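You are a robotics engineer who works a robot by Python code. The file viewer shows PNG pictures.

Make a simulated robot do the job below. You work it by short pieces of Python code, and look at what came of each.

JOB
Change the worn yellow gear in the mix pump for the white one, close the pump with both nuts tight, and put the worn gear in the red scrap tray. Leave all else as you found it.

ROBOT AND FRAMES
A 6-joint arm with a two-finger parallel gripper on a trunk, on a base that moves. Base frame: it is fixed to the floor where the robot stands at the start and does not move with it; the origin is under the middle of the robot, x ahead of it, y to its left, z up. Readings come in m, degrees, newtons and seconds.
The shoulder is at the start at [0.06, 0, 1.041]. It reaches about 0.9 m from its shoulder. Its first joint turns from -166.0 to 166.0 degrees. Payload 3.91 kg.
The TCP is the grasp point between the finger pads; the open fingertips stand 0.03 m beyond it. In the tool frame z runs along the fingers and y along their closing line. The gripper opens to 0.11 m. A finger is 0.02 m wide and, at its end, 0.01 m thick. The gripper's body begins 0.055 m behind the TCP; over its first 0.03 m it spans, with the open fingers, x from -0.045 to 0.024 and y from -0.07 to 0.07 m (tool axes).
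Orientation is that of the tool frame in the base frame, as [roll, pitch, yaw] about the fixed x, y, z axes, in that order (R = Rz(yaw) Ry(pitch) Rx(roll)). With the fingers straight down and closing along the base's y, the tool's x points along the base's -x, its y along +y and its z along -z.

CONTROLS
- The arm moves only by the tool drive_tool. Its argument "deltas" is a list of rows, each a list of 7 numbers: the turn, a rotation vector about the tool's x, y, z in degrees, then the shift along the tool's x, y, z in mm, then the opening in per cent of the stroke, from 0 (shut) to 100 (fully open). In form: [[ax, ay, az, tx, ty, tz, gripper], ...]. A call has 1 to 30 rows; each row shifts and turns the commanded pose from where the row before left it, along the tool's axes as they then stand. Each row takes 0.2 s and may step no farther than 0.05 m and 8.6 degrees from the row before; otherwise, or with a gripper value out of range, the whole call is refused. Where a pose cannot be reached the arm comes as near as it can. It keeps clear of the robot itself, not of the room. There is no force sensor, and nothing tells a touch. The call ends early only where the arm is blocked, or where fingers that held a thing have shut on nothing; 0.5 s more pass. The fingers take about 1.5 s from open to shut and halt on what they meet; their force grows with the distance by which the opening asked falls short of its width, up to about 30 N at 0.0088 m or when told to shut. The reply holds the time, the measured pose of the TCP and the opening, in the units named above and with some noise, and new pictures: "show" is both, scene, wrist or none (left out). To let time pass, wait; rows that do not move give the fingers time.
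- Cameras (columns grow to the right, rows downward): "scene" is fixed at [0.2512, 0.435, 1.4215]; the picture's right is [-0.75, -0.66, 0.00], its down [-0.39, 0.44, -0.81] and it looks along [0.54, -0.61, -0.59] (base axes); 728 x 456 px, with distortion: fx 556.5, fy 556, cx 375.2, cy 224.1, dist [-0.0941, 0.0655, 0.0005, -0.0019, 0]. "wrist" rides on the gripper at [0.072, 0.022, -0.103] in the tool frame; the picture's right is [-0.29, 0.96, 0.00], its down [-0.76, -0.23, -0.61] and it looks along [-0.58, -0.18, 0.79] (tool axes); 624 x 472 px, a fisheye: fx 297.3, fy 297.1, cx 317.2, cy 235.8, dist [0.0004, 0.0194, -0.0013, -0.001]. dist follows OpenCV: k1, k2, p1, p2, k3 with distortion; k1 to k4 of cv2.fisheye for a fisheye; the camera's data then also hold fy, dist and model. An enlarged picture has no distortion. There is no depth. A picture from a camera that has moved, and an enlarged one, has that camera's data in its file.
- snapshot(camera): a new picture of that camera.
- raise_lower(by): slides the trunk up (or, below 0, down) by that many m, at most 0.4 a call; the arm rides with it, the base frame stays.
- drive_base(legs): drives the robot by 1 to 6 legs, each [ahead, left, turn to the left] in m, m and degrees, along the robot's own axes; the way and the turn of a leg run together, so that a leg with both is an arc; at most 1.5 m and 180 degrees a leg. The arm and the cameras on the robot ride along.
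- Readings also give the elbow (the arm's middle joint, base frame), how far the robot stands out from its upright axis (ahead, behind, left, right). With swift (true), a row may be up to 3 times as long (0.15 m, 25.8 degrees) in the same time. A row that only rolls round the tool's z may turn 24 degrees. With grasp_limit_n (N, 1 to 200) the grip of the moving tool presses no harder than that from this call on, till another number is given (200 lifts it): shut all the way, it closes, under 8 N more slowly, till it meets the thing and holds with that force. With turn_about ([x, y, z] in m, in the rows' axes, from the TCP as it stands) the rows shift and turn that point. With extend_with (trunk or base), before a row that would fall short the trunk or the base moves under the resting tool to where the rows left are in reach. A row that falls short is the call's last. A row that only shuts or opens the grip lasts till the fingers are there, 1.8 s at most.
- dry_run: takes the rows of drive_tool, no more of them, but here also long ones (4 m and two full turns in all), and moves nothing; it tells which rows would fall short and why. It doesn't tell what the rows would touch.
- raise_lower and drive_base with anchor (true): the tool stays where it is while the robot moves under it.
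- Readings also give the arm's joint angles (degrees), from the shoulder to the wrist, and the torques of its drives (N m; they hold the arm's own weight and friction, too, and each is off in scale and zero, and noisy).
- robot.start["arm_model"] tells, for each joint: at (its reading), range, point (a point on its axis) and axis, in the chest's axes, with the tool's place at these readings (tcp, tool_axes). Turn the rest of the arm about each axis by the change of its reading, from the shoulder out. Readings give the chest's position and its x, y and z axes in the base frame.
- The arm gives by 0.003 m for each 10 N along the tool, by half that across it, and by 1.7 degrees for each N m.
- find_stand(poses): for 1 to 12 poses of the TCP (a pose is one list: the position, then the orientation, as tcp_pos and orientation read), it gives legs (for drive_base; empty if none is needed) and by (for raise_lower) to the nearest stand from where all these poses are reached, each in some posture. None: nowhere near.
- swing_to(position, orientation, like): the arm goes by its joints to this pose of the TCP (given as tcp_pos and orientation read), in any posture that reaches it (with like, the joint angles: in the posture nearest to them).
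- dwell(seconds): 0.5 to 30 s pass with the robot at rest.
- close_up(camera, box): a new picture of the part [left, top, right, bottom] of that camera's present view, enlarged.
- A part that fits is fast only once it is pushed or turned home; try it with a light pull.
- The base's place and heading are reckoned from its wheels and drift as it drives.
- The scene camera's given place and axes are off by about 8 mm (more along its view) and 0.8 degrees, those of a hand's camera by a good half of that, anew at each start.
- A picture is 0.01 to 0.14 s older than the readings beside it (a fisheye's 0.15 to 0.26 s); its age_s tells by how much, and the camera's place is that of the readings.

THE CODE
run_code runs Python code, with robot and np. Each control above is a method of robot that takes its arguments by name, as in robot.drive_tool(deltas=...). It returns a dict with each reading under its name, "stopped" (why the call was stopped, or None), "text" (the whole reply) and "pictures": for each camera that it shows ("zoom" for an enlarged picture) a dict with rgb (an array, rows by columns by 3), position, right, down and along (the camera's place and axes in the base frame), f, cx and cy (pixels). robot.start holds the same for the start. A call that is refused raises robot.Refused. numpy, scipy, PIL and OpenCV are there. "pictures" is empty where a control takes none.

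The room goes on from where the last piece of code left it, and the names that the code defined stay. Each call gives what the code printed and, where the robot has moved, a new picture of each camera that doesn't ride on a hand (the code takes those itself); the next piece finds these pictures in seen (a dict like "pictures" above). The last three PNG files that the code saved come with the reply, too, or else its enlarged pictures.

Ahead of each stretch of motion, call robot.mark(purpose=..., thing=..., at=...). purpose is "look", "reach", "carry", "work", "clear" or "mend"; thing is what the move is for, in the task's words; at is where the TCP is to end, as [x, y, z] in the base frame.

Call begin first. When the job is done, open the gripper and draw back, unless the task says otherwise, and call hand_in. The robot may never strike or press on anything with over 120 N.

Request:
begin()

```text
The code runs in /workdir/runs/start0.
time: 0.0
tcp_pos: [0.4752, -0.2691, 1.0098]
orientation: [-180.0, -0.1, 169.3]
grip_width: 0.11
joint angles: [33.1, 35.5, 0.0, 73.7, 0.0, 70.9, -22.3]
joint torques: [-0.32, -15.75, 0.19, -6.3, 0.04, -0.19, -0.17]
elbow: [0.217, -0.1018, 1.3536]
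trunk travel left (down, up): [-0.481, 0.109]
robot x, y, heading: [-0.0022, -0.0037, -0.2]
stands out: [0.528, 0.296, 0.296, 0.341]
chest position: [-0.0009, -0.0008, 1.041]
chest axes: [[1.0, 0.0, -0.0007], [0.0, 1.0, 0.0002], [0.0007, -0.0002, 1.0]]
at 0 s; pictures: scene
```

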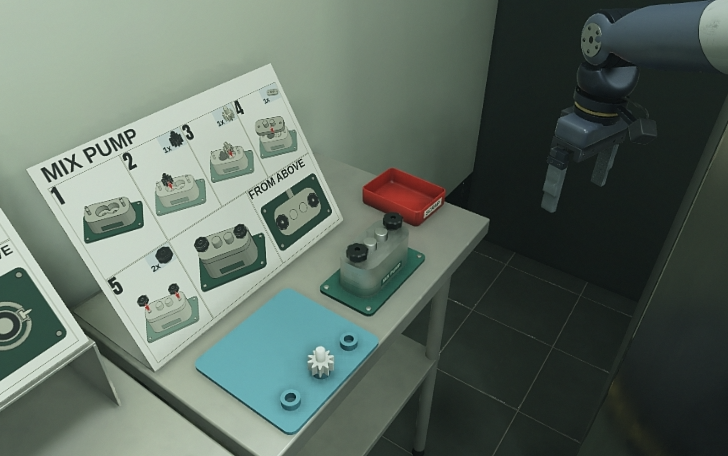

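```python
import cv2, json
from PIL import Image
print({k:v for k,v in robot.start.items() if k not in('pictures',)})
def save(p,name):
    Image.fromarray(p['rgb']).save(name)
Z={}
for n,box in dict(board=[20,50,350,380],pump=[310,200,440,330],mat=[190,280,390,440]).items():
    r=robot.close_up(camera='scene',box=box)
    Z[n]=r['pictures']['zoom']
    print(n,{k:v for k,v in Z[n].items() if k!='rgb'},Z[n]['rgb'].shape)
    save(Z[n],n+'.png')
```

```text
{'stopped': None, 'text': 'time: 0.0\ntcp_pos: [0.4752, -0.2691, 1.0098]\norientation: [-180.0, -0.1, 169.3]\ngrip_width: 0.11\njoint angles: [33.1, 35.5, 0.0, 73.7, 0.0, 70.9, -22.3]\njoint torques: [-0.32, -15.75, 0.19, -6.3, 0.04, -0.19, -0.17]\nelbow: [0.217, -0.1018, 1.3536]\ntrunk travel left (down, up): [-0.481, 0.109]\nrobot x, y, heading: [-0.0022, -0.0037, -0.2]\nstands out: [0.528, 0.296, 0.296, 0.341]\nchest position: [-0.0009, -0.0008, 1.041]\nchest axes: [[1.0, 0.0, -0.0007], [0.0, 1.0, 0.0002], [0.0007, -0.0002, 1.0]]', 'time': 0.0, 'tcp_pos': [0.4752, -0.2691, 1.0098], 'orientation': [-180.0, -0.1, 169.3], 'grip_width': 0.11, 'joint angles': [33.1, 35.5, 0.0, 73.7, 0.0, 70.9, -22.3], 'joint torques': [-0.32, -15.75, 0.19, -6.3, 0.04, -0.19, -0.17], 'elbow': [0.217, -0.1018, 1.3536], 'trunk travel left (down, up)': [-0.481, 0.109], 'robot x, y, heading': [-0.0022, -0.0037, -0.2], 'stands out': [0.528, 0.296, 0.296, 0.341], 'chest position': [-0.0009, -0.0008, 1.041], 'chest axes': [[1.0, 0.0, -0.0007], [0.0, 1.0, 0.0002], [0.0007, -0.0002, 1.0]], 'arm_model': {'at': [33.1, 35.45, 0.0, 73.66, 0.0, 70.89, -22.34], 'range': [[-164.0, 164.0], [-84.0, 118.0], [0.0, 0.0], [2.0, 152.0], [-164.0, 164.0], [-115.0, 115.0], [-172.0, 172.0]], 'point': [[0.0594, 0.0002, -0.1654], [0.0593, 0.0002, 0.0002], [0.1123,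 -0.0344, 0.0892], [0.2155, -0.1017, 0.3142], [0.2924, -0.1518, 0.2508], [0.4733, -0.2698, 0.1761], [0.4733, -0.2698, 0.1061]], 'axis': [[0.0007, -0.0002, -1.0], [0.5461, 0.8377, 0.0002], [0.0, 0.0, 0.0], [0.5461, 0.8377, 0.0002], [0.7918, -0.5161, -0.3267], [0.5461, 0.8377, 0.0001], [0.0006, -0.0002, -1.0]], 'slides': [False, False, False, False, False, False, False], 'tcp': [0.4734, -0.2698, -0.0289], 'tool_axes': [[-0.9824, 0.1867, -0.0006], [0.1867, 0.9824, -0.0001], [0.0006, -0.0002, -1.0]]}}
board {'position': array([0.2512, 0.435 , 1.4215]), 'right': array([-0.748 , -0.6637,  0.    ]), 'down': array([-0.3896,  0.4391, -0.8096]), 'along': array([ 0.5373, -0.6056, -0.587 ]), 'f': 742.0, 'cx': 515.9, 'cy': 239.5, 'age_s': 0.089} (453, 728, 3)
pump {'position': array([0.2512, 0.435 , 1.4215]), 'right': array([-0.748 , -0.6637,  0.    ]), 'down': array([-0.3896,  0.4391, -0.8096]), 'along': array([ 0.5373, -0.6056, -0.587 ]), 'f': 1930.5, 'cx': 364.4, 'cy': 83.8, 'age_s': 0.089} (453, 728, 3)
mat {'position': array([0.2512, 0.435 , 1.4215]), 'right': array([-0.748 , -0.6637,  0.    ]), 'down': array([-0.3896,  0.4391, -0.8096]), 'along': array([ 0.5373, -0.6056, -0.587 ]), 'f': 1536.4, 'cx': 603.1, 'cy': -154.7, 'age_s': 0.089} (453, 728, 3)
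at 0 s; pictures: board.png, pump.png, mat.png
```

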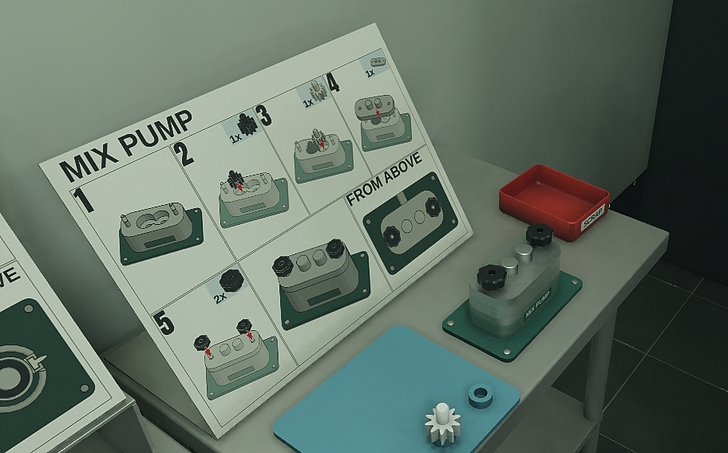

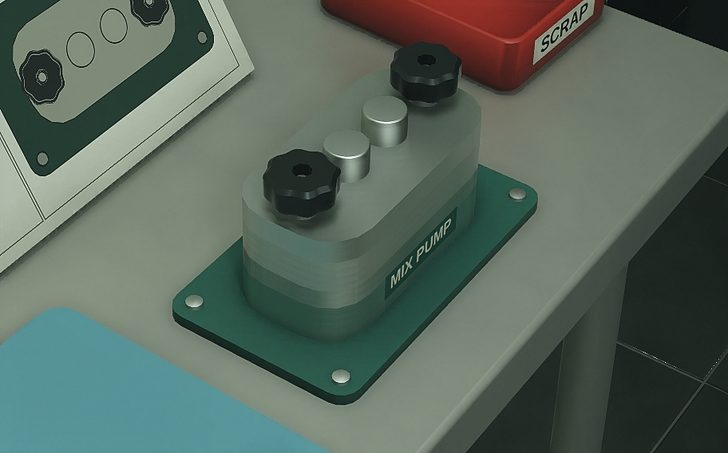

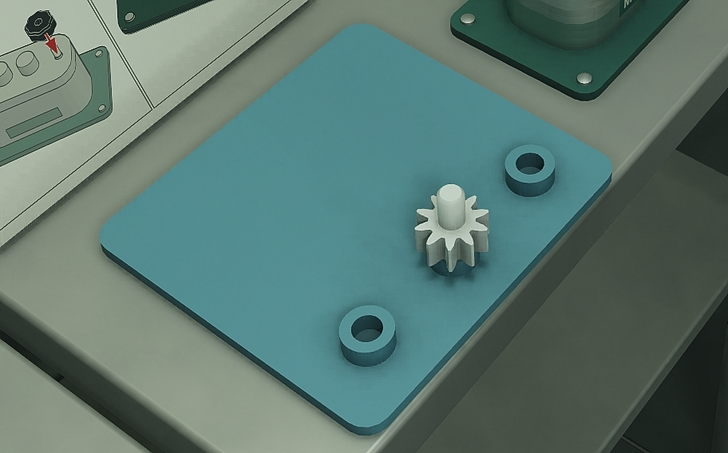

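```python
for n,box in dict(b1=[50,130,220,260],b2=[190,75,330,200],b3=[100,200,290,350]).items():
    r=robot.close_up(camera='scene',box=box)
    Z[n]=r['pictures']['zoom']
    save(Z[n],n+'.png')
```

```text
at 0 s; pictures: b1.png, b2.png, b3.png
```

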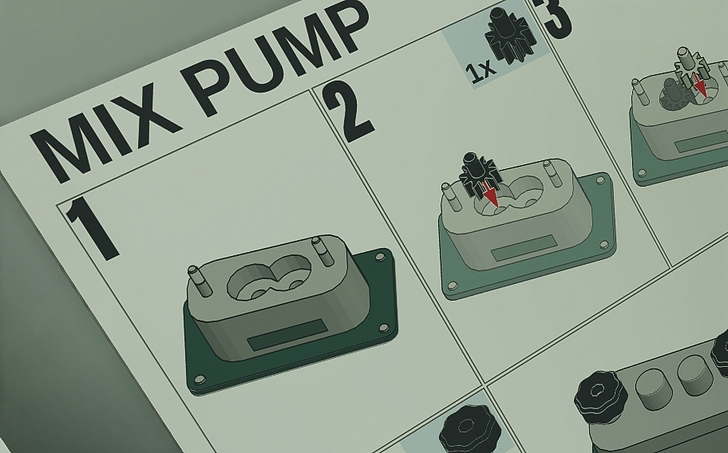

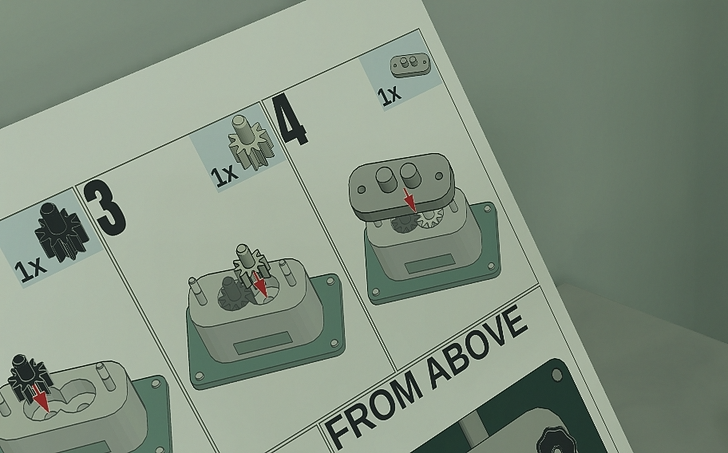

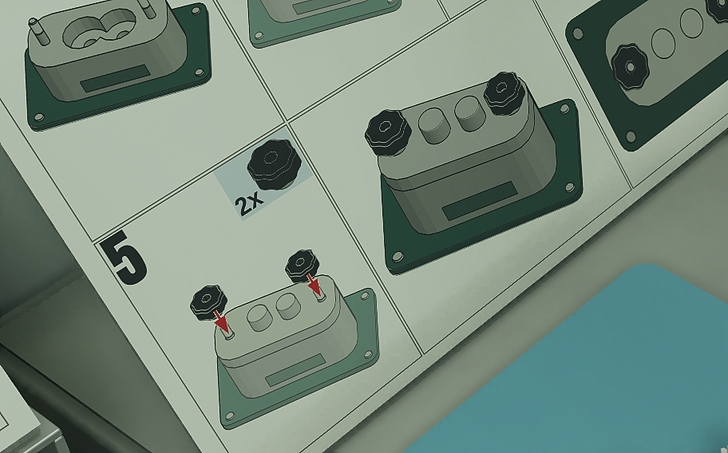

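```python
r=robot.snapshot(camera='wrist'); W0=r['pictures']['wrist']; save(W0,'w0.png')
print({k:v for k,v in W0.items() if k!='rgb'})
r=robot.snapshot(camera='scene'); S0=r['pictures']['scene']
print({k:v for k,v in S0.items() if k!='rgb'})
for n,box in dict(p2=[325,205,425,290],tray=[350,155,460,235]).items():
    r=robot.close_up(camera='scene',box=box)
    Z[n]=r['pictures']['zoom']
    save(Z[n],n+'.png')
```

```text
{'position': array([ 0.4081, -0.2354,  1.1133]), 'right': array([ 0.4639,  0.8859, -0.0009]), 'down': array([ 0.7044, -0.3682,  0.6068]), 'along': array([ 0.5372, -0.2822, -0.7949]), 'f': 297.3, 'cx': 317.2, 'cy': 235.8, 'fy': 297.1, 'dist': array([ 0.0004,  0.0194, -0.0013, -0.001 ]), 'model': 'fisheye', 'age_s': 0.178}
{'position': array([0.2512, 0.435 , 1.4215]), 'right': array([-0.748 , -0.6637,  0.    ]), 'down': array([-0.3896,  0.4391, -0.8096]), 'along': array([ 0.5373, -0.6056, -0.587 ]), 'f': 556.5, 'cx': 375.2, 'cy': 224.1, 'fy': 556.0, 'dist': array([-0.0941,  0.0655,  0.0005, -0.0019,  0.    ]), 'model': 'radial', 'age_s': 0.089}
at 0 s; pictures: w0.png, p2.png, tray.png
```

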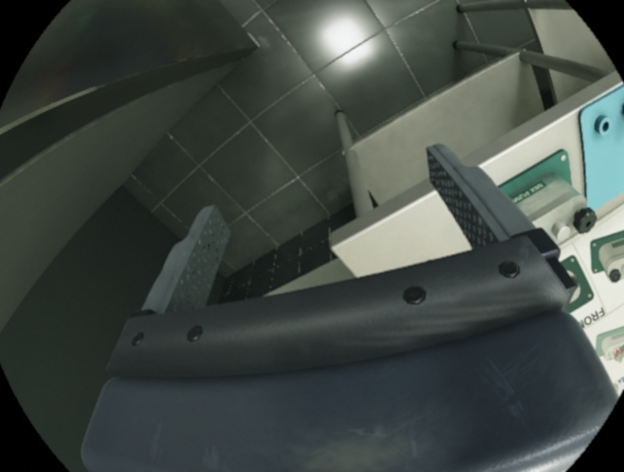

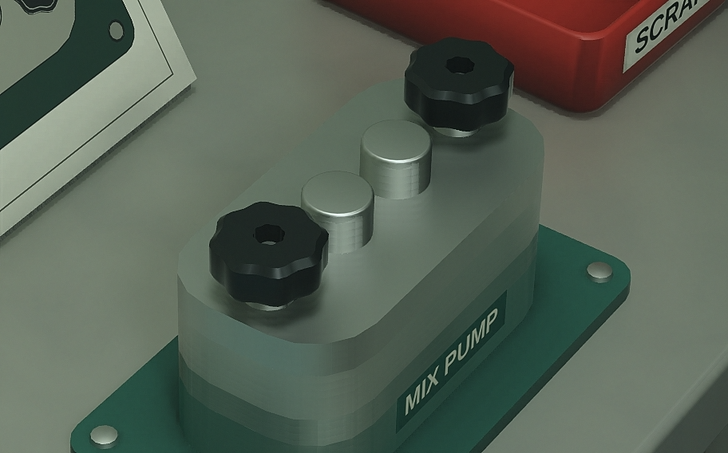

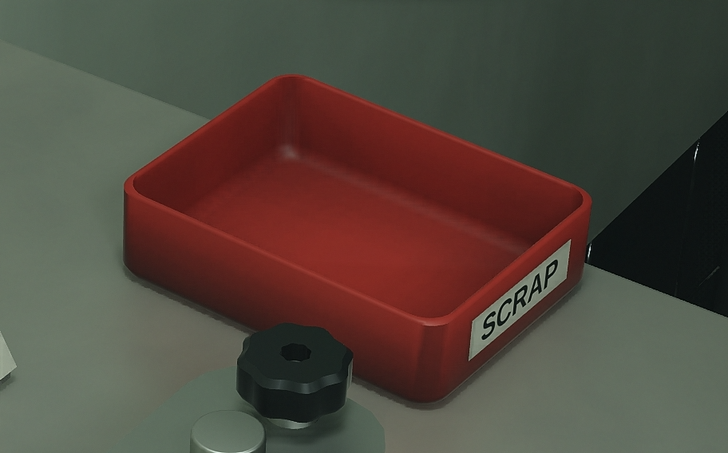

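```python
from scipy.spatial.transform import Rotation as Rot
from scipy.optimize import least_squares
def Rc(p): return np.stack([p['right'],p['down'],p['along']],1)
def KK(p): return np.array([[p['f'],0,p['cx']],[0,p.get('fy',p['f']),p['cy']],[0,0,1.]])
def ray(p,uv):
    uv=np.array(uv,float).reshape(-1,1,2); m=p.get('model')
    if m=='fisheye': n=cv2.fisheye.undistortPoints(uv,KK(p),np.array(p['dist'],float))
    elif m=='radial': n=cv2.undistortPoints(uv,KK(p),np.array(p['dist'],float))
    else: n=cv2.undistortPoints(uv,KK(p),None)
    n=n.reshape(-1,2); d=np.c_[n,np.ones(len(n))]@Rc(p).T
    d/=np.linalg.norm(d,axis=1,keepdims=True)
    return d[0] if len(d)==1 else d
def proj(p,X):
    X=np.array(X,float).reshape(-1,3); c=(X-p['position'])@Rc(p); m=p.get('model')
    if m=='fisheye': uv,_=cv2.fisheye.projectPoints(c.reshape(-1,1,3),np.zeros(3),np.zeros(3),KK(p),np.array(p['dist'],float))
    else: uv,_=cv2.projectPoints(c,np.zeros(3),np.zeros(3),KK(p),np.array(p['dist'],float) if m=='radial' else None)
    uv=uv.reshape(-1,2); return uv[0] if len(uv)==1 else uv
def onz(p,uv,z):
    d=ray(p,uv); o=np.array(p['position'])
    return o+d*((z-o[2])/d[...,2:3]) if d.ndim==2 else o+d*(z-o[2])/d[2]
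def tri(obs):
    A=np.zeros((3,3));b=np.zeros(3)
    for p,uv in obs:
        d=ray(p,uv);M=np.eye(3)-np.outer(d,d);A+=M;b+=M@p['position']
    X=np.linalg.solve(A,b)
    return X,[round(float(np.linalg.norm(np.cross(ray(p,uv),X-p['position'])))*1000,1) for p,uv in obs]
def zoom(cam,box,name):
    p=robot.close_up(camera=cam,box=[int(b) for b in box])['pictures']['zoom']; Z[name]=p; save(p,name+'.png'); return p
np.set_printoptions(precision=4,suppress=True)
p=zoom('wrist',[490,90,624,260],'wz0')
print({k:v for k,v in p.items() if k!='rgb'})
print('nut near',tri([(S0,(357,250)),(W0,(587,220))]))
print('corner',tri([(S0,(489,220)),(W0,(331,246))]))
print('ring',tri([(S0,(348.5,339)),(W0,(605,126))]))
```

```text
{'position': array([ 0.4081, -0.2354,  1.1133]), 'right': array([ 0.4639,  0.8859, -0.0009]), 'down': array([ 0.7044, -0.3682,  0.6068]), 'along': array([ 0.5372, -0.2822, -0.7949]), 'f': 528.1, 'cx': -346.9, 'cy': 509.2, 'age_s': 0.178}
nut near (array([ 0.685 , -0.0203,  0.9078]), [10.1, 10.1])
corner (array([ 0.6442, -0.3357,  0.8147]), [8.9, 8.9])
ring (array([0.6163, 0.0694, 0.8434]), [10.0, 10.0])
at 0 s; pictures: wz0.png
```

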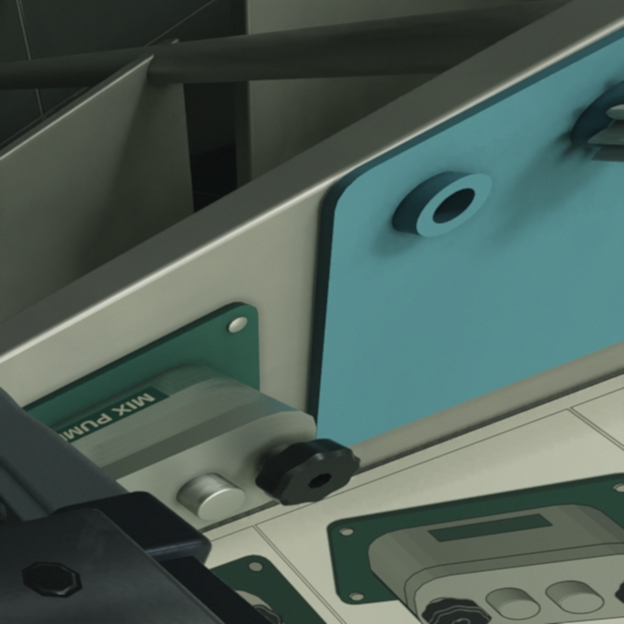

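```python
for z in (0.81,0.83):
    print('z',z)
    for n,uv in dict(corner=(489,220),edge1=(410,311),edge2=(285,453),matA=(290,289),matB=(379,339),matC=(293,435),matD=(195,364),plA=(320,287),plB=(369,314),plC=(426,255),boardL=(157,371),boardR=(343,220)).items():
        print(n,onz(S0,uv,z))
print('nuts',onz(Z['p2'],(269,235),.905),onz(Z['p2'],(460,65),.905))
print('boss',onz(Z['p2'],(338,194),.90),onz(Z['p2'],(395,141),.90))
zoom('scene',[520,80,680,220],'grip')
zoom('wrist',[130,130,600,360],'wf')
print(W0['position'])
```

```text
z 0.81
corner [ 0.658  -0.3494  0.81  ]
edge1 [ 0.6189 -0.0605  0.81  ]
edge2 [0.5798 0.2281 0.81  ]
matA [0.7952 0.0292 0.81  ]
matB [0.6168 0.0145 0.81  ]
matC [0.5912 0.205  0.81  ]
matD [0.7778 0.222  0.81  ]
plA [ 0.7624 -0.0064  0.81  ]
plB [ 0.662  -0.0138  0.81  ]
plC [ 0.6839 -0.186   0.81  ]
boardL [0.8066 0.2652 0.81  ]
boardR [ 0.8653 -0.1654  0.81  ]
z 0.83
corner [ 0.6447 -0.3238  0.83  ]
edge1 [ 0.6069 -0.0443  0.83  ]
edge2 [0.5691 0.2349 0.83  ]
matA [0.7774 0.0425 0.83  ]
matB [0.6048 0.0282 0.83  ]
matC [0.58   0.2126 0.83  ]
matD [0.7606 0.229  0.83  ]
plA [0.7457 0.008  0.83  ]
plB [0.6486 0.0009 0.83  ]
plC [ 0.6697 -0.1657  0.83  ]
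boardL [0.7884 0.2707 0.83  ]
boardR [ 0.8452 -0.1457  0.83  ]
nuts [ 0.7019 -0.0325  0.905 ] [ 0.715  -0.1312  0.905 ]
boss [ 0.7043 -0.0641  0.9   ] [ 0.7088 -0.0942  0.9   ]
[ 0.4081 -0.2354  1.1133]
at 0 s; pictures: grip.png, wf.png
```

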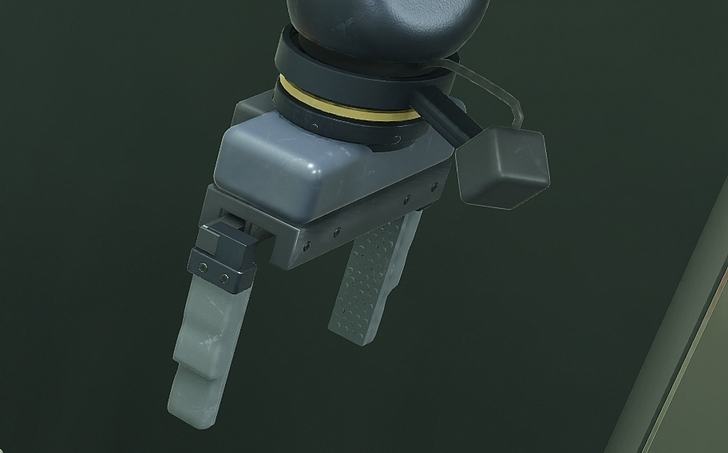

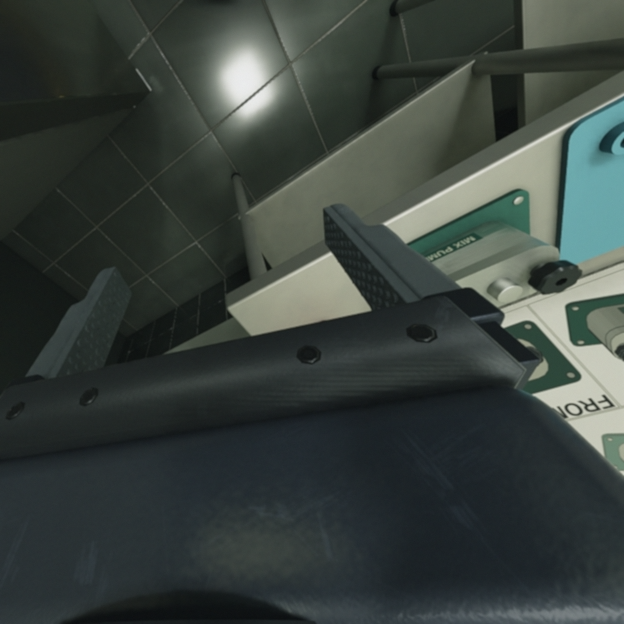

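```python
print('cabinet floor corner',onz(W0,(258,47),0),onz(W0,(215,0),0))
print('leg',onz(W0,(340,112),0),onz(S0,(420,452),0), onz(W0,(457,45),0))
for uv in [(728,92),(650,290),(577,455)]: print(uv,ray(S0,uv))
poses=[[0.70,-0.03,0.92,180,0,-172.5],[0.715,-0.13,0.92,180,0,-172.5],[0.715,-0.13,1.03,180,0,-172.5],[0.77,-0.29,0.9,180,0,-172.5],[0.77,-0.29,1.0,180,0,-172.5],[0.62,0.12,0.88,180,0,-172.5],[0.72,0.13,0.86,180,0,-172.5]]
print(robot.find_stand(poses=poses)['text'])
print('tray',[onz(Z['tray'],uv,0.85) for uv in [(125,183),(290,73),(592,192),(435,325)]])
zoom('scene',[500,0,728,456],'right')
zoom('wrist',[0,0,330,260],'wl')
```

```text
cabinet floor corner [ 0.3219 -0.427   0.    ] [ 0.082  -0.4668  0.    ]
leg [ 0.6831 -0.2843  0.    ] [ 0.7342 -0.2997  0.    ] [0.6154 0.236  0.    ]
(728, 92) [ 0.1162 -0.9411 -0.3175]
(650, 290) [ 0.0993 -0.7879 -0.6078]
(577, 455) [ 0.081  -0.5796 -0.8108]
legs: [[0.225, -0.075, 0.0]]
by: 0.0
tray [array([ 0.8728, -0.2296,  0.85  ]), array([ 0.8787, -0.324 ,  0.85  ]), array([ 0.75  , -0.3309,  0.85  ]), array([ 0.7409, -0.2327,  0.85  ])]
at 0 s; pictures: scene, right.png, wl.png
```

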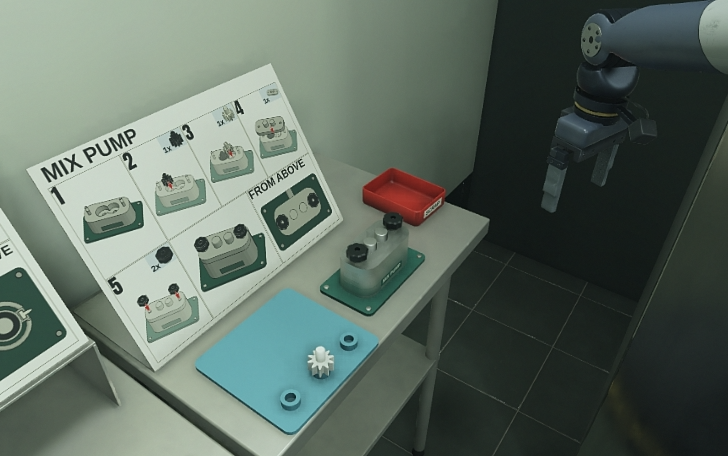

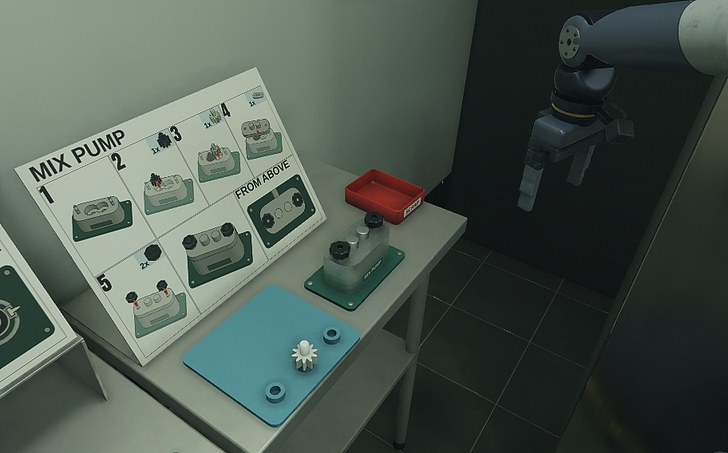

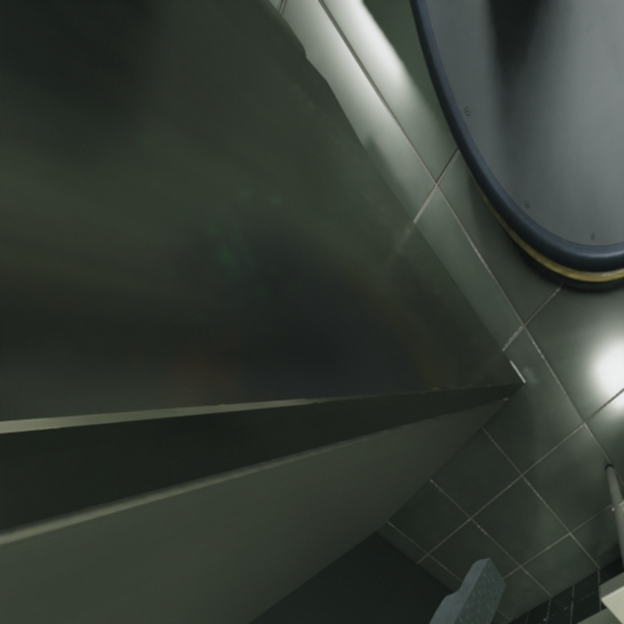

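```python
def zat(cam,uv,name,mag=6):
    W,H=(728,456) if cam=='scene' else (624,472)
    w=W/mag/2; h=(H/mag/2) if cam=='scene' else w
    l=min(max(uv[0]-w,0),W-2*w); t=min(max(uv[1]-h,0),H-2*h)
    return zoom(cam,[l,t,l+2*w,t+2*h],name)
zat('scene',(372,285),'s0_plate'); zat('scene',(300,400),'s0_ring2'); zat('scene',(575,180),'s0_fing')
zat('scene',(325,355),'s0_gear',8); zat('scene',(375,240),'s0_nuts',8)
AM=robot.start['arm_model']
def fk(q):
    T=np.eye(4)
    for i in range(7):
        ax=np.array(AM['axis'][i]); 
        if np.linalg.norm(ax)<.5: continue
        R=Rot.from_rotvec(ax/np.linalg.norm(ax)*np.radians(q[i]-AM['at'][i])).as_matrix(); pt=np.array(AM['point'][i])
        M=np.eye(4);M[:3,:3]=R;M[:3,3]=pt-R@pt;T=T@M
    return T[:3,:3]@np.array(AM['tcp'])+T[:3,3], T[:3,:3]@np.array(AM['tool_axes']).T
def RD(yaw): return Rot.from_euler('xyz',[180,0,yaw],degrees=True).as_matrix()
def ik(P,R,chest,q0=AM['at']):
    def f(q):
        p,r=fk(q); return np.r_[(p+chest-P)*10,Rot.from_matrix(r.T@R).as_rotvec(),q[2]*1e-3]
    s=least_squares(f,q0); return s.x.round(1),round(s.cost,6)
for P in [(0.70,-0.03,0.92),(0.715,-0.13,1.03),(0.80,-0.28,0.88),(0.80,-0.28,1.0),(0.61,0.12,0.88),(0.72,0.13,0.86)]:
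    print(P,ik(np.array(P),RD(187.5),np.array([0.16,0,1.041])))
```

```text
(0.7, -0.03, 0.92) (array([  3.6,  41.3,   0. ,  82.1,   0. ,  56.7, -11.1]), np.float64(0.0))
(0.715, -0.13, 1.03) (array([ 14.7,  37.1,   0. ,  67.8,   0. ,  75.2, -22.2]), np.float64(0.0))
(0.8, -0.28, 0.88) (array([ 25.8,  68.7,   0. ,  36.4,  -0. ,  74.9, -33.3]), np.float64(0.0))
(0.8, -0.28, 1.0) (array([ 25.8,  62.5,   0. ,  27.7,  -0. ,  89.8, -33.3]), np.float64(0.0))
(0.61, 0.12, 0.88) (array([-17. ,  37.5,  -0. ,  98.7,   0. ,  43.8,   9.5]), np.float64(0.0))
(0.72, 0.13, 0.86) (array([-14.5,  51.6,   0. ,  75.3,   0. ,  53.1,   7. ]), np.float64(0.0))
at 0 s; pictures: s0_fing.png, s0_gear.png, s0_nuts.png
```

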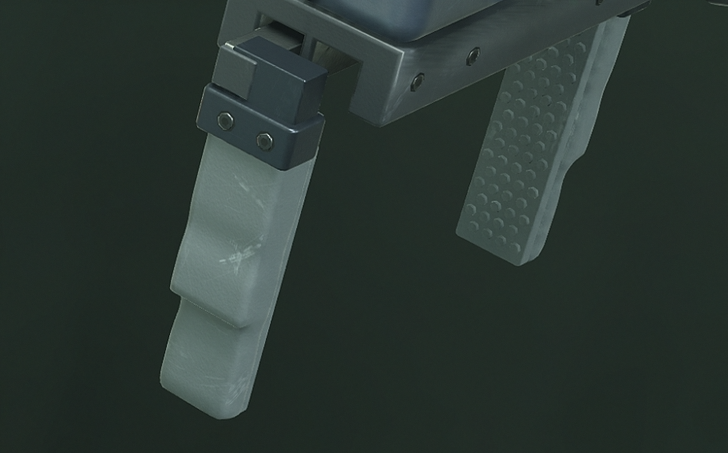

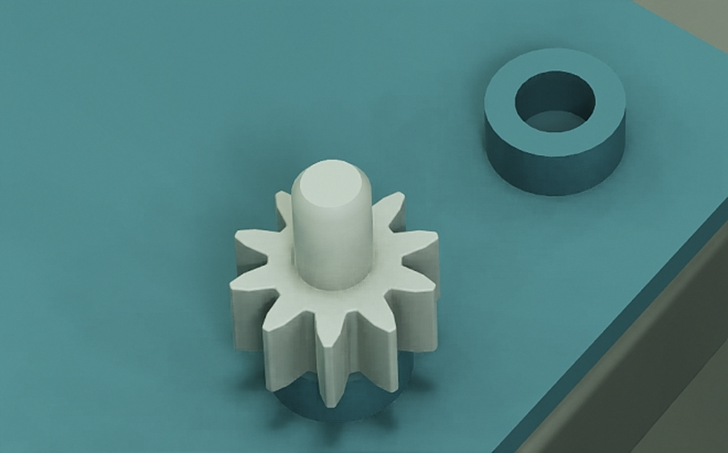

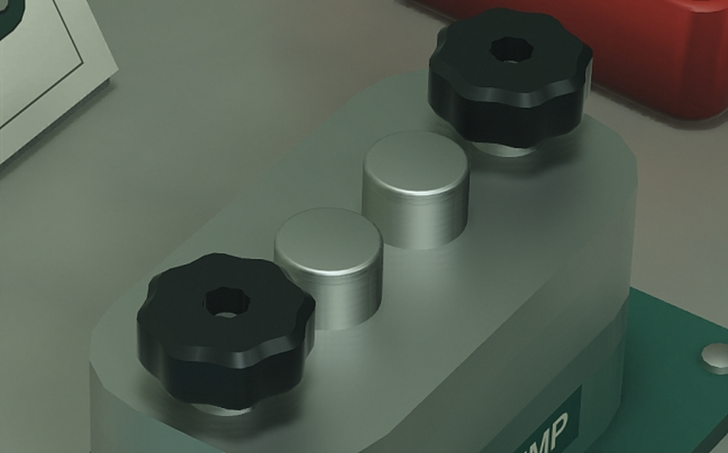

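```python
robot.mark(purpose='reach',thing='mix pump nut',at=[0.645,-0.269,1.01])
r=robot.drive_base(legs=[[0.17,0,0]])
print(r['text'])
S1=r['pictures']['scene']; print({k:v for k,v in S1.items() if k!='rgb'})
r=robot.snapshot(camera='wrist'); W1=r['pictures']['wrist']; save(W1,'w1.png'); print(r['text'])
```

```text
time: 1.5
tcp_pos: [0.6466, -0.2678, 1.0118]
orientation: [179.9, 0.0, 169.3]
grip_width: 0.11
joint angles: [33.1, 35.3, 0.0, 73.8, 0.0, 70.9, -22.3]
joint torques: [-0.9, -14.94, 0.95, -6.34, 0.01, -0.15, -0.16]
elbow: [0.387, -0.0991, 1.3554]
trunk travel left (down, up): [-0.481, 0.109]
robot x, y, heading: [0.173, 0.0015, -0.4]
stands out: [0.527, 0.296, 0.296, 0.341]
chest position: [0.1719, 0.0018, 1.0407]
chest axes: [[1.0, 0.0012, -0.0001], [-0.0012, 1.0, 0.0002], [0.0001, -0.0002, 1.0]]
{'position': array([0.2512, 0.435 , 1.4215]), 'right': array([-0.748 , -0.6637,  0.    ]), 'down': array([-0.3896,  0.4391, -0.8096]), 'along': array([ 0.5373, -0.6056, -0.587 ]), 'f': 556.5, 'cx': 375.2, 'cy': 224.1, 'fy': 556.0, 'dist': array([-0.0941,  0.0655,  0.0005, -0.0019,  0.    ]), 'model': 'radial', 'age_s': 0.092}
taken
at 2 s; pictures: scene, w1.png
```

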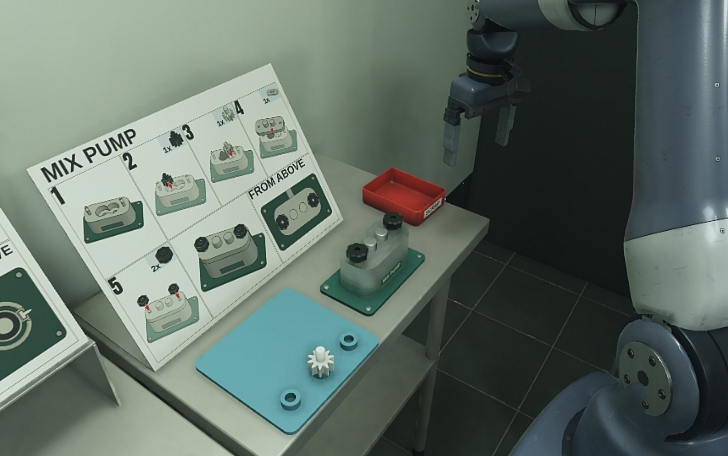

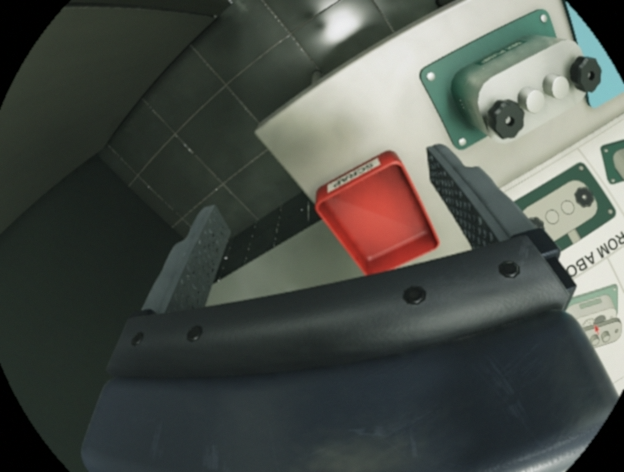

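```python
print({k:v for k,v in W1.items() if k!='rgb'})
zoom('wrist',[410,0,615,160],'w1_pump')
zoom('wrist',[480,40,610,150],'w1_nuts')
zat('scene',(478,135),'s1_fing')
for n in ['w1_pump','w1_nuts']: print({k:v for k,v in Z[n].items() if k!='rgb'})
```

```text
{'position': array([ 0.5793, -0.2324,  1.114 ]), 'right': array([ 0.4636,  0.886 , -0.0004]), 'down': array([ 0.7033, -0.3678,  0.6083]), 'along': array([ 0.5388, -0.2823, -0.7937]), 'f': 297.3, 'cx': 317.2, 'cy': 235.8, 'fy': 297.1, 'dist': array([ 0.0004,  0.0194, -0.0013, -0.001 ]), 'model': 'fisheye', 'age_s': 0.181}
{'position': array([ 0.5793, -0.2324,  1.114 ]), 'right': array([ 0.4636,  0.886 , -0.0004]), 'down': array([ 0.7033, -0.3678,  0.6083]), 'along': array([ 0.5388, -0.2823, -0.7937]), 'f': 332.9, 'cx': -90.0, 'cy': 713.7, 'age_s': 0.181}
{'position': array([ 0.5793, -0.2324,  1.114 ]), 'right': array([ 0.4636,  0.886 , -0.0004]), 'down': array([ 0.7033, -0.3678,  0.6083]), 'along': array([ 0.5388, -0.2823, -0.7937]), 'f': 344.1, 'cx': -114.1, 'cy': 737.8, 'age_s': 0.181}
at 2 s; pictures: w1_pump.png, w1_nuts.png, s1_fing.png
```

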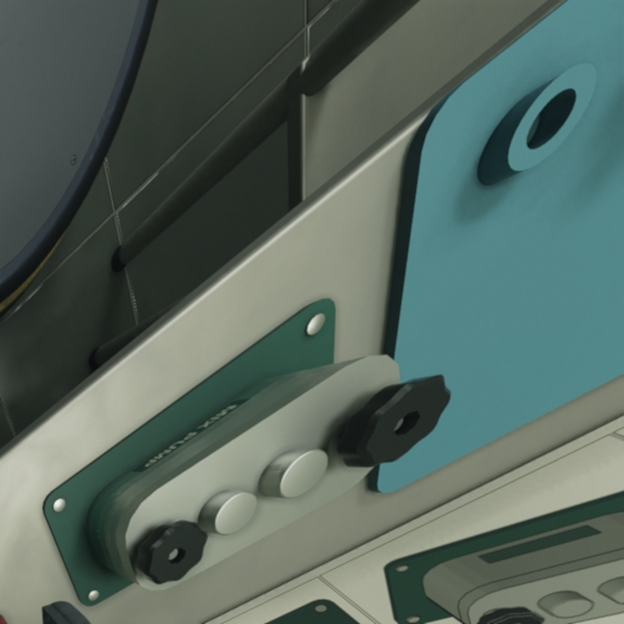

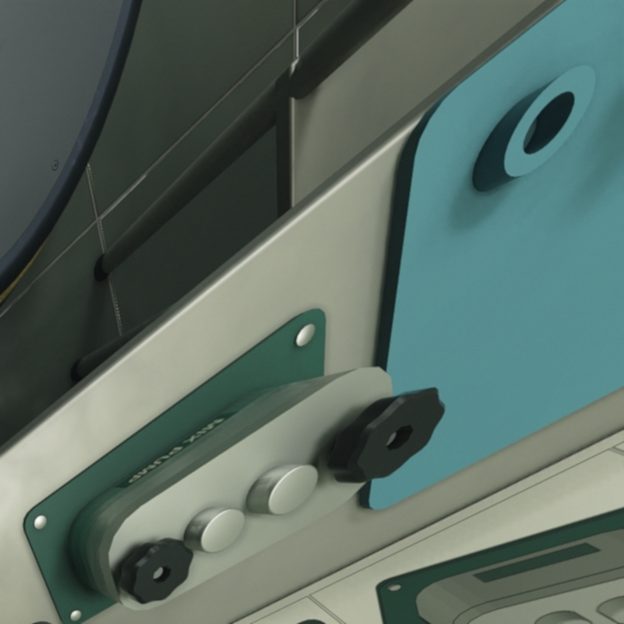

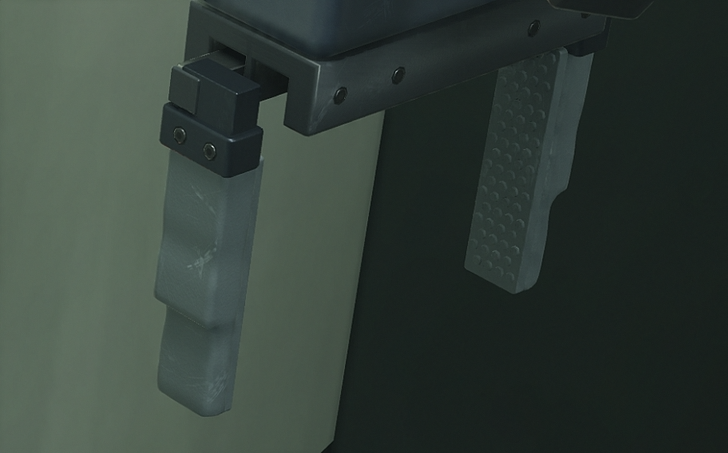

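```python
zat('wrist',(445,170),'wf_R'); zat('wrist',(208,228),'wf_L')
def Rof(r): return Rot.from_euler('xyz',r['orientation'],degrees=True).as_matrix()
R0=Rof(robot.start); P0=np.array(robot.start['tcp_pos'])
R1=Rot.from_euler('xyz',[179.9,0,169.3],degrees=True).as_matrix(); P1=np.array([0.6466,-0.2678,1.0118])
for R_,P_,W_ in ((R0,P0,W0),(R1,P1,W1)):
    print(R_.T@(W_['position']-P_)); print((R_.T@Rc(W_)).T)
for n,s in (('wf_R',1),('wf_L',-1)):
    print(n,proj(Z[n],[P1+R1@np.array([x,s*0.055,0.03]) for x in (0.01,-0.01)]))
print(proj(Z['s1_fing'],[P1+R1@np.array([x,s*0.055,0.03]) for s in (1,-1) for x in (0.01,-0.01)]))
print(proj(Z['s0_fing'],[P0+R0@np.array([x,s*0.055,0.03]) for s in (1,-1) for x in (0.01,-0.01)]))
```

```text
[ 0.0724  0.0207 -0.1034]
[[-0.2914  0.9566  0.0004]
 [-0.7595 -0.231  -0.6081]
 [-0.5816 -0.1776  0.7939]]
[ 0.0727  0.0225 -0.1022]
[[-0.291   0.9567  0.0021]
 [-0.7594 -0.2298 -0.6087]
 [-0.5818 -0.1787  0.7934]]
wf_R [[139.1976 267.3289]
 [153.1993 434.9299]]
wf_L [[378.4445 211.6113]
 [468.3716 358.4818]]
[[261.4882 442.3711]
 [208.7785 412.4667]
 [539.5942 321.553 ]
 [486.1487 295.0686]]
[[284.7279 427.184 ]
 [216.7489 390.2361]
 [551.2253 277.4629]
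 [483.5857 245.1999]]
at 2 s; pictures: wf_R.png, wf_L.png
```

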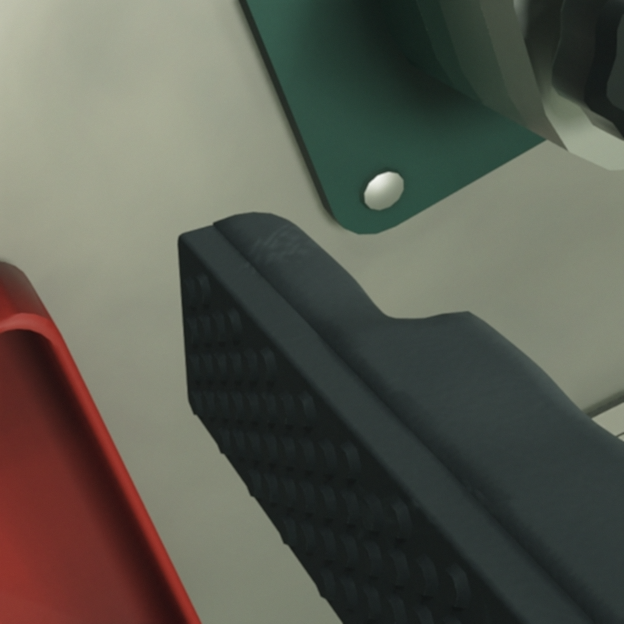

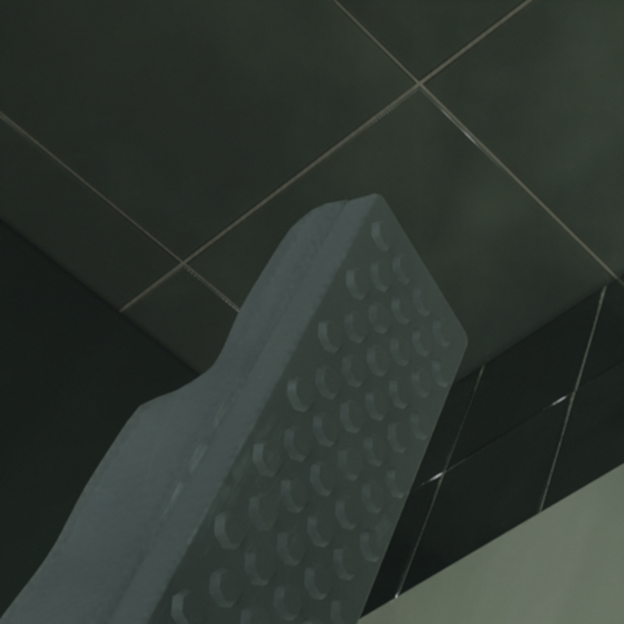

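```python
MS=[(R0.T@(W0['position']-P0),R0.T@Rc(W0)),(R1.T@(W1['position']-P1),R1.T@Rc(W1))]
def orth(M):
    u,s,v=np.linalg.svd(M); return u@v
def mount():
    t=np.mean([m[0] for m in MS]+[np.array([0.072,0.022,-0.103])]*3,0); return t,orth(np.mean([m[1] for m in MS],0))
MT,MR=mount()
def toolpose(p):
    R=orth(Rc(p))@MR.T; return np.array(p['position'])-R@MT,R
def isscene(p): return np.allclose(p['position'],S0['position'],atol=1e-3)
CAL=dict(s=np.zeros(6),w=np.zeros(6))
def C(p,cal=None,extra=None):
    cal=cal or CAL; c=cal['s'] if isscene(p) else cal['w']
    R=orth(Rc(p)); q=dict(p); q['position']=np.array(p['position'])+R@c[:3]
    R2=R@Rot.from_rotvec(c[3:]).as_matrix()
    if extra is not None:
        q['position']=q['position']+extra[:3]; R2=Rot.from_rotvec(extra[3:]).as_matrix()@R2
    q['right'],q['down'],q['along']=R2.T; return q
OBS=[] # (point, picname, uv, sigma px)
def add(pic,sig=1.5,**k):
    for n,uv in k.items(): OBS.append((n,pic,np.array(uv,float),sig))
add('s0_nuts',nutA=(227,301),nutB=(511,49),bossA=(328.5,241),bossB=(415,163))
add('pump',1,LB=(194,301),LF=(341,376),RF=(517,193))
add('s0_gear',ring1=(555,101))
add('w1_pump',1,nutB=(176,555),nutA=(406,422),bossB=(234,513),bossA=(301,473),RF=(59,505),LF=(316,324),ring1=(552,117))
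add('wz0',1,nutA=(320,481),bossA=(221,504),LF=(237,325),ring1=(454,204))
TOBS=[] # (tool point, pic for tool pose, picname, uv, sigma)
TOBS+= [((0.01,0.055,0.03),W1,'wf_R',(177,235),5),((-0.01,0.055,0.03),W1,'wf_R',(188,402),5),((0.01,-0.055,0.03),W1,'wf_L',(380,191),5),((-0.01,-0.055,0.03),W1,'wf_L',(469,340),5),
        ((0.01,-0.055,0.03),W1,'s1_fing',(516,294),3),((-0.01,-0.055,0.03),W1,'s1_fing',(464,267),3),
        ((0.01,-0.055,0.03),W0,'s0_fing',(521,267),3),((-0.01,-0.055,0.03),W0,'s0_fing',(455,234),3)]
PTS={}
def BA(verbose=True,extra_res=None):
    global MT,MR
    MT,MR=mount()
    names=sorted({o[0] for o in OBS if len({tuple(Z[x[1]]['position']) for x in OBS if x[0]==o[0]})>1})
    for n in names:
        if n not in PTS: PTS[n]=tri([(C(Z[o[1]]),o[2]) for o in OBS if o[0]==n])[0]
    stations=sorted({tuple(Z[o[1]]['position']) for o in OBS if not isscene(Z[o[1]])})
    x0=np.r_[CAL['s'],CAL['w'],np.concatenate([PTS[n] for n in names]),np.zeros(6*len(stations))]
    def f(x,show=False):
        cal=dict(s=x[:6],w=x[6:12]); P={n:x[12+3*i:15+3*i] for i,n in enumerate(names)}
        E={s:x[12+3*len(names)+6*i:][:6] for i,s in enumerate(stations)}
        res=[x[:3]/np.array([.006,.006,.012]),x[3:6]/np.radians(.7),x[6:9]/np.array([.004,.004,.006]),x[9:12]/np.radians(.45)]
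        for s,e in E.items():
            first=np.allclose(s,W0['position'])
            res+=[e[:3]/(np.array([.003,.003,.0005]) if first else .0003),e[3:]/np.radians(np.array([.1,.1,.3]) if first else .06)]
        cache={}
        for n,pic,uv,sig in OBS:
            if n not in P: continue
            if pic not in cache: cache[pic]=C(Z[pic],cal,E.get(tuple(Z[pic]['position'])))
            e=proj(cache[pic],P[n])-uv; res.append(e/sig)
            if show and np.abs(e/sig).max()>1.5: print('  res',n,pic,e.round(1))
        for tp,wp,pic,uv,sig in TOBS:
            Pp,Rp=toolpose(wp); X=Pp+Rp@np.array(tp)
            if isscene(Z[pic]) and tuple(wp['position']) in E: X=X+E[tuple(wp['position'])][:3]
            e=proj(C(Z[pic],cal),X)-uv; res.append(e/sig)
            if show and np.abs(e/sig).max()>1.5: print('  res',tp,pic,e.round(1))
        if extra_res: res.append(np.array(extra_res(P)))
        return np.concatenate(res)
    s=least_squares(f,x0,x_scale=1e-3); x=s.x
    CAL['s']=x[:6];CAL['w']=x[6:12]
    cov=np.linalg.inv(s.jac.T@s.jac); sd=np.sqrt(np.diag(cov))
    for i,n in enumerate(names):
        PTS[n]=x[12+3*i:15+3*i]
        if verbose: print(n,PTS[n],(sd[12+3*i:15+3*i]*1000).round(1))
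    f(x,verbose)
    print('cost',round(s.cost,1),'scene',(x[:3]*1000).round(1),np.degrees(x[3:6]).round(2),'wrist',(x[6:9]*1000).round(1),np.degrees(x[9:12]).round(2))
def flat(P): return [(P['nutA'][2]-P['nutB'][2])/.0003,(P['bossA'][2]-P['bossB'][2])/.0001,(P['LF'][2]-P['RF'][2])/.0001]
BA(extra_res=flat)
```

```text
LF [ 0.6358 -0.0058  0.8281] [1.4 2.4 2.4]
RF [ 0.657  -0.1527  0.8281] [1.2 1.2 2.4]
bossA [ 0.683  -0.0585  0.8974] [1.3 1.9 1.8]
bossB [ 0.6875 -0.0882  0.8974] [1.3 1.6 1.8]
nutA [ 0.6782 -0.0254  0.9051] [1.3 2.2 1.8]
nutB [ 0.6922 -0.1215  0.905 ] [1.2 1.3 1.8]
ring1 [0.6082 0.064  0.8391] [1.6 3.  2.5]
cost 11.0 scene [3.2 3.2 5.6] [-0.7   0.56 -1.69] wrist [-1.2  0.7  5.3] [-0.17 -0.08  0.12]
at 2 s; pictures: none, as the robot has not moved
```

```python
def circ(c,r,z=None,n=72):
    a=np.linspace(0,2*np.pi,n); return np.c_[c[0]+r*np.cos(a),c[1]+r*np.sin(a),np.full(n,c[2] if z is None else z)]
def overlay(p,curves,name='ov',gain=1.0,scale=1,cal=True):
    im=(255*np.clip(p['rgb']/255.,0,1)**(1/gain)).astype(np.uint8)
    im=cv2.resize(im,None,fx=scale,fy=scale,interpolation=cv2.INTER_CUBIC)
    cols=[(255,0,0),(255,255,0),(0,255,255),(255,0,255),(0,255,0),(255,128,0),(80,80,255)]
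    for i,c in enumerate(curves):
        uv=(np.atleast_2d(proj(C(p) if cal else p,c))+.5)*scale-.5
        if len(uv)==1: cv2.circle(im,tuple((uv[0]*16).astype(int).tolist()),32,cols[i%7],-1,cv2.LINE_AA,4)
        else: cv2.polylines(im,[(uv*16).astype(np.int32)],False,cols[i%7],1,cv2.LINE_AA,4)
    Image.fromarray(im).save(name+'.png')
P=PTS
overlay(Z['s0_nuts'],[circ(P['nutA'],.017,.9035),circ(P['nutA'],.017,.891),circ(P['bossB'],.011,.8968),circ(P['bossB'],.011,.8825),circ(P['nutB'],.009,.8825),circ(P['nutB'],.017,.9035),circ(P['nutB'],.017,.891)],gain=1.6,scale=2)
print(np.linalg.norm(P['nutA']-P['nutB']),np.linalg.norm(P['bossA']-P['bossB']), np.degrees(np.arctan2(*(P['nutA']-P['nutB'])[[1,0]])))
```

```text
0.0970996154570837 0.03006001727086255 98.28771359167432
at 2 s; pictures: ov.png
```

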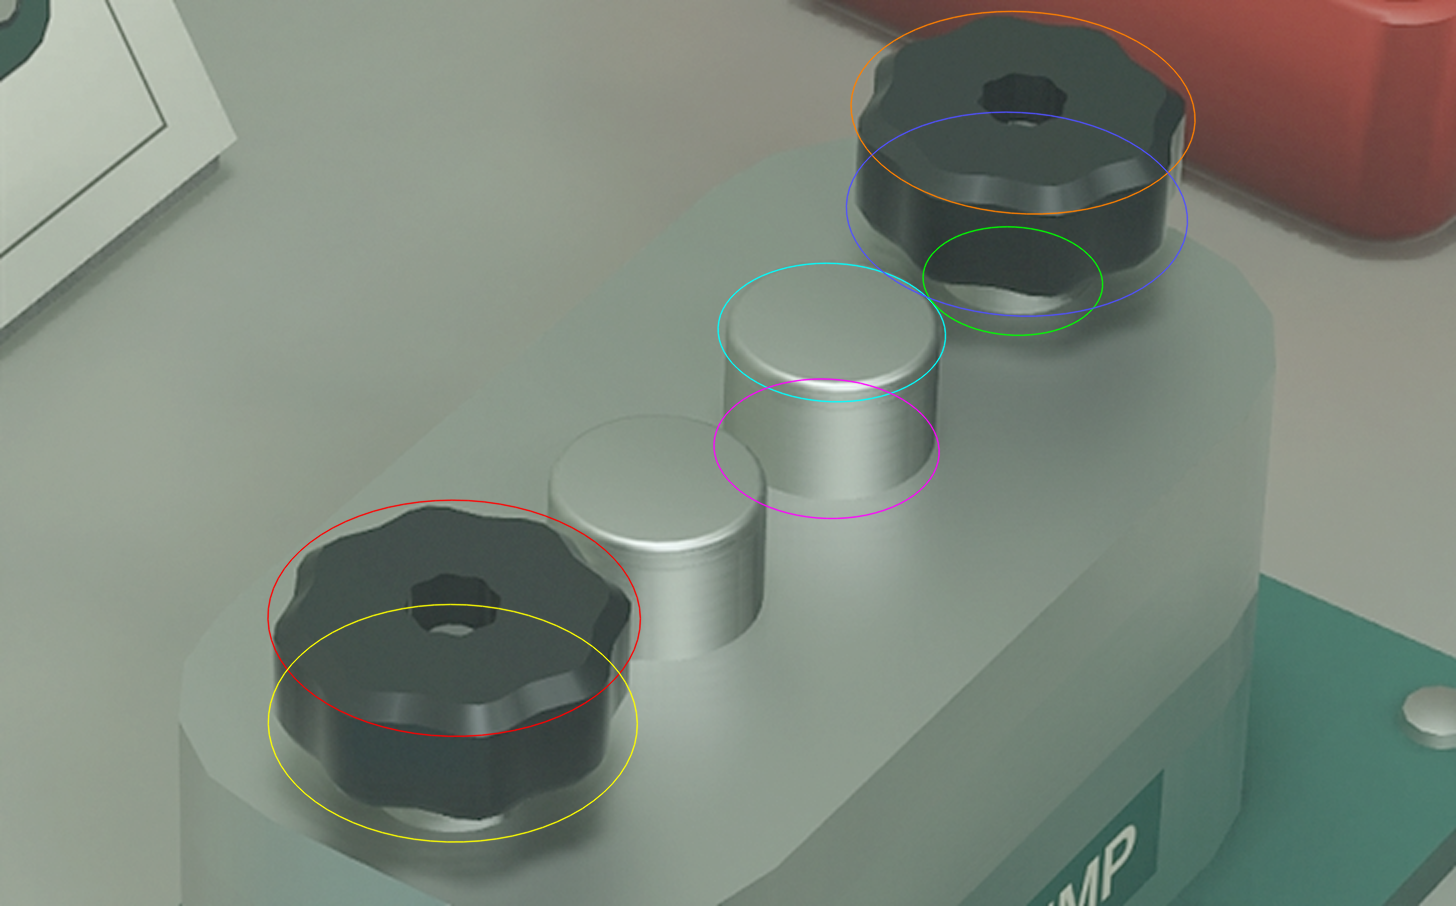

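```python
def angs(p,uvs,c,z,per):
    X=np.atleast_2d(onz(C(p),uvs,z))-c; a=np.degrees(np.arctan2(X[:,1],X[:,0]))
    return (a%per).round(1),(np.hypot(X[:,0],X[:,1])*1000).round(1)
print('B',angs(Z['s0_nuts'],np.array([(1050,186),(1143,157),(936,171),(1168,91),(1000,15),(1103,30)])/2,P['nutB'],.905,45))
print('A',angs(Z['s0_nuts'],np.array([(485,705),(583,668),(362,690),(612,594),(438,507),(545,521)])/2,P['nutA'],.905,45))
Sc=C(S0)
bl=onz(Sc,(157,371),.822); br=onz(Sc,(343,220),.822); print(bl,br)
u=(bl-br)/np.linalg.norm(bl-br)
for b,uv in ((bl,(27,168)),(br,(271,64))):
    d=ray(Sc,uv); t=((b-Sc['position'])@u)/(d@u); print('top',Sc['position']+t*d)
print(toolpose(W1))
```

```text
B (array([6. , 3. , 7. , 4. , 4.9, 7.1]), array([14.7, 14.9, 15.3, 14.5, 14.2, 14.5]))
A (array([ 9.6,  5.4, 10.3,  4.1,  4.5,  8.4]), array([14.8, 14.9, 15. , 14.5, 14. , 14.7]))
[0.7608 0.2687 0.822 ] [ 0.8227 -0.1412  0.822 ]
top [0.9103 0.2913 1.0792]
top [ 0.9671 -0.1194  1.0795]
(array([ 0.6462, -0.2672,  1.0111]), array([[-0.9826,  0.1855,  0.0003],
       [ 0.1855,  0.9826,  0.0008],
       [-0.0001,  0.0009, -1.    ]]))
at 2 s; pictures: none, as the robot has not moved
```

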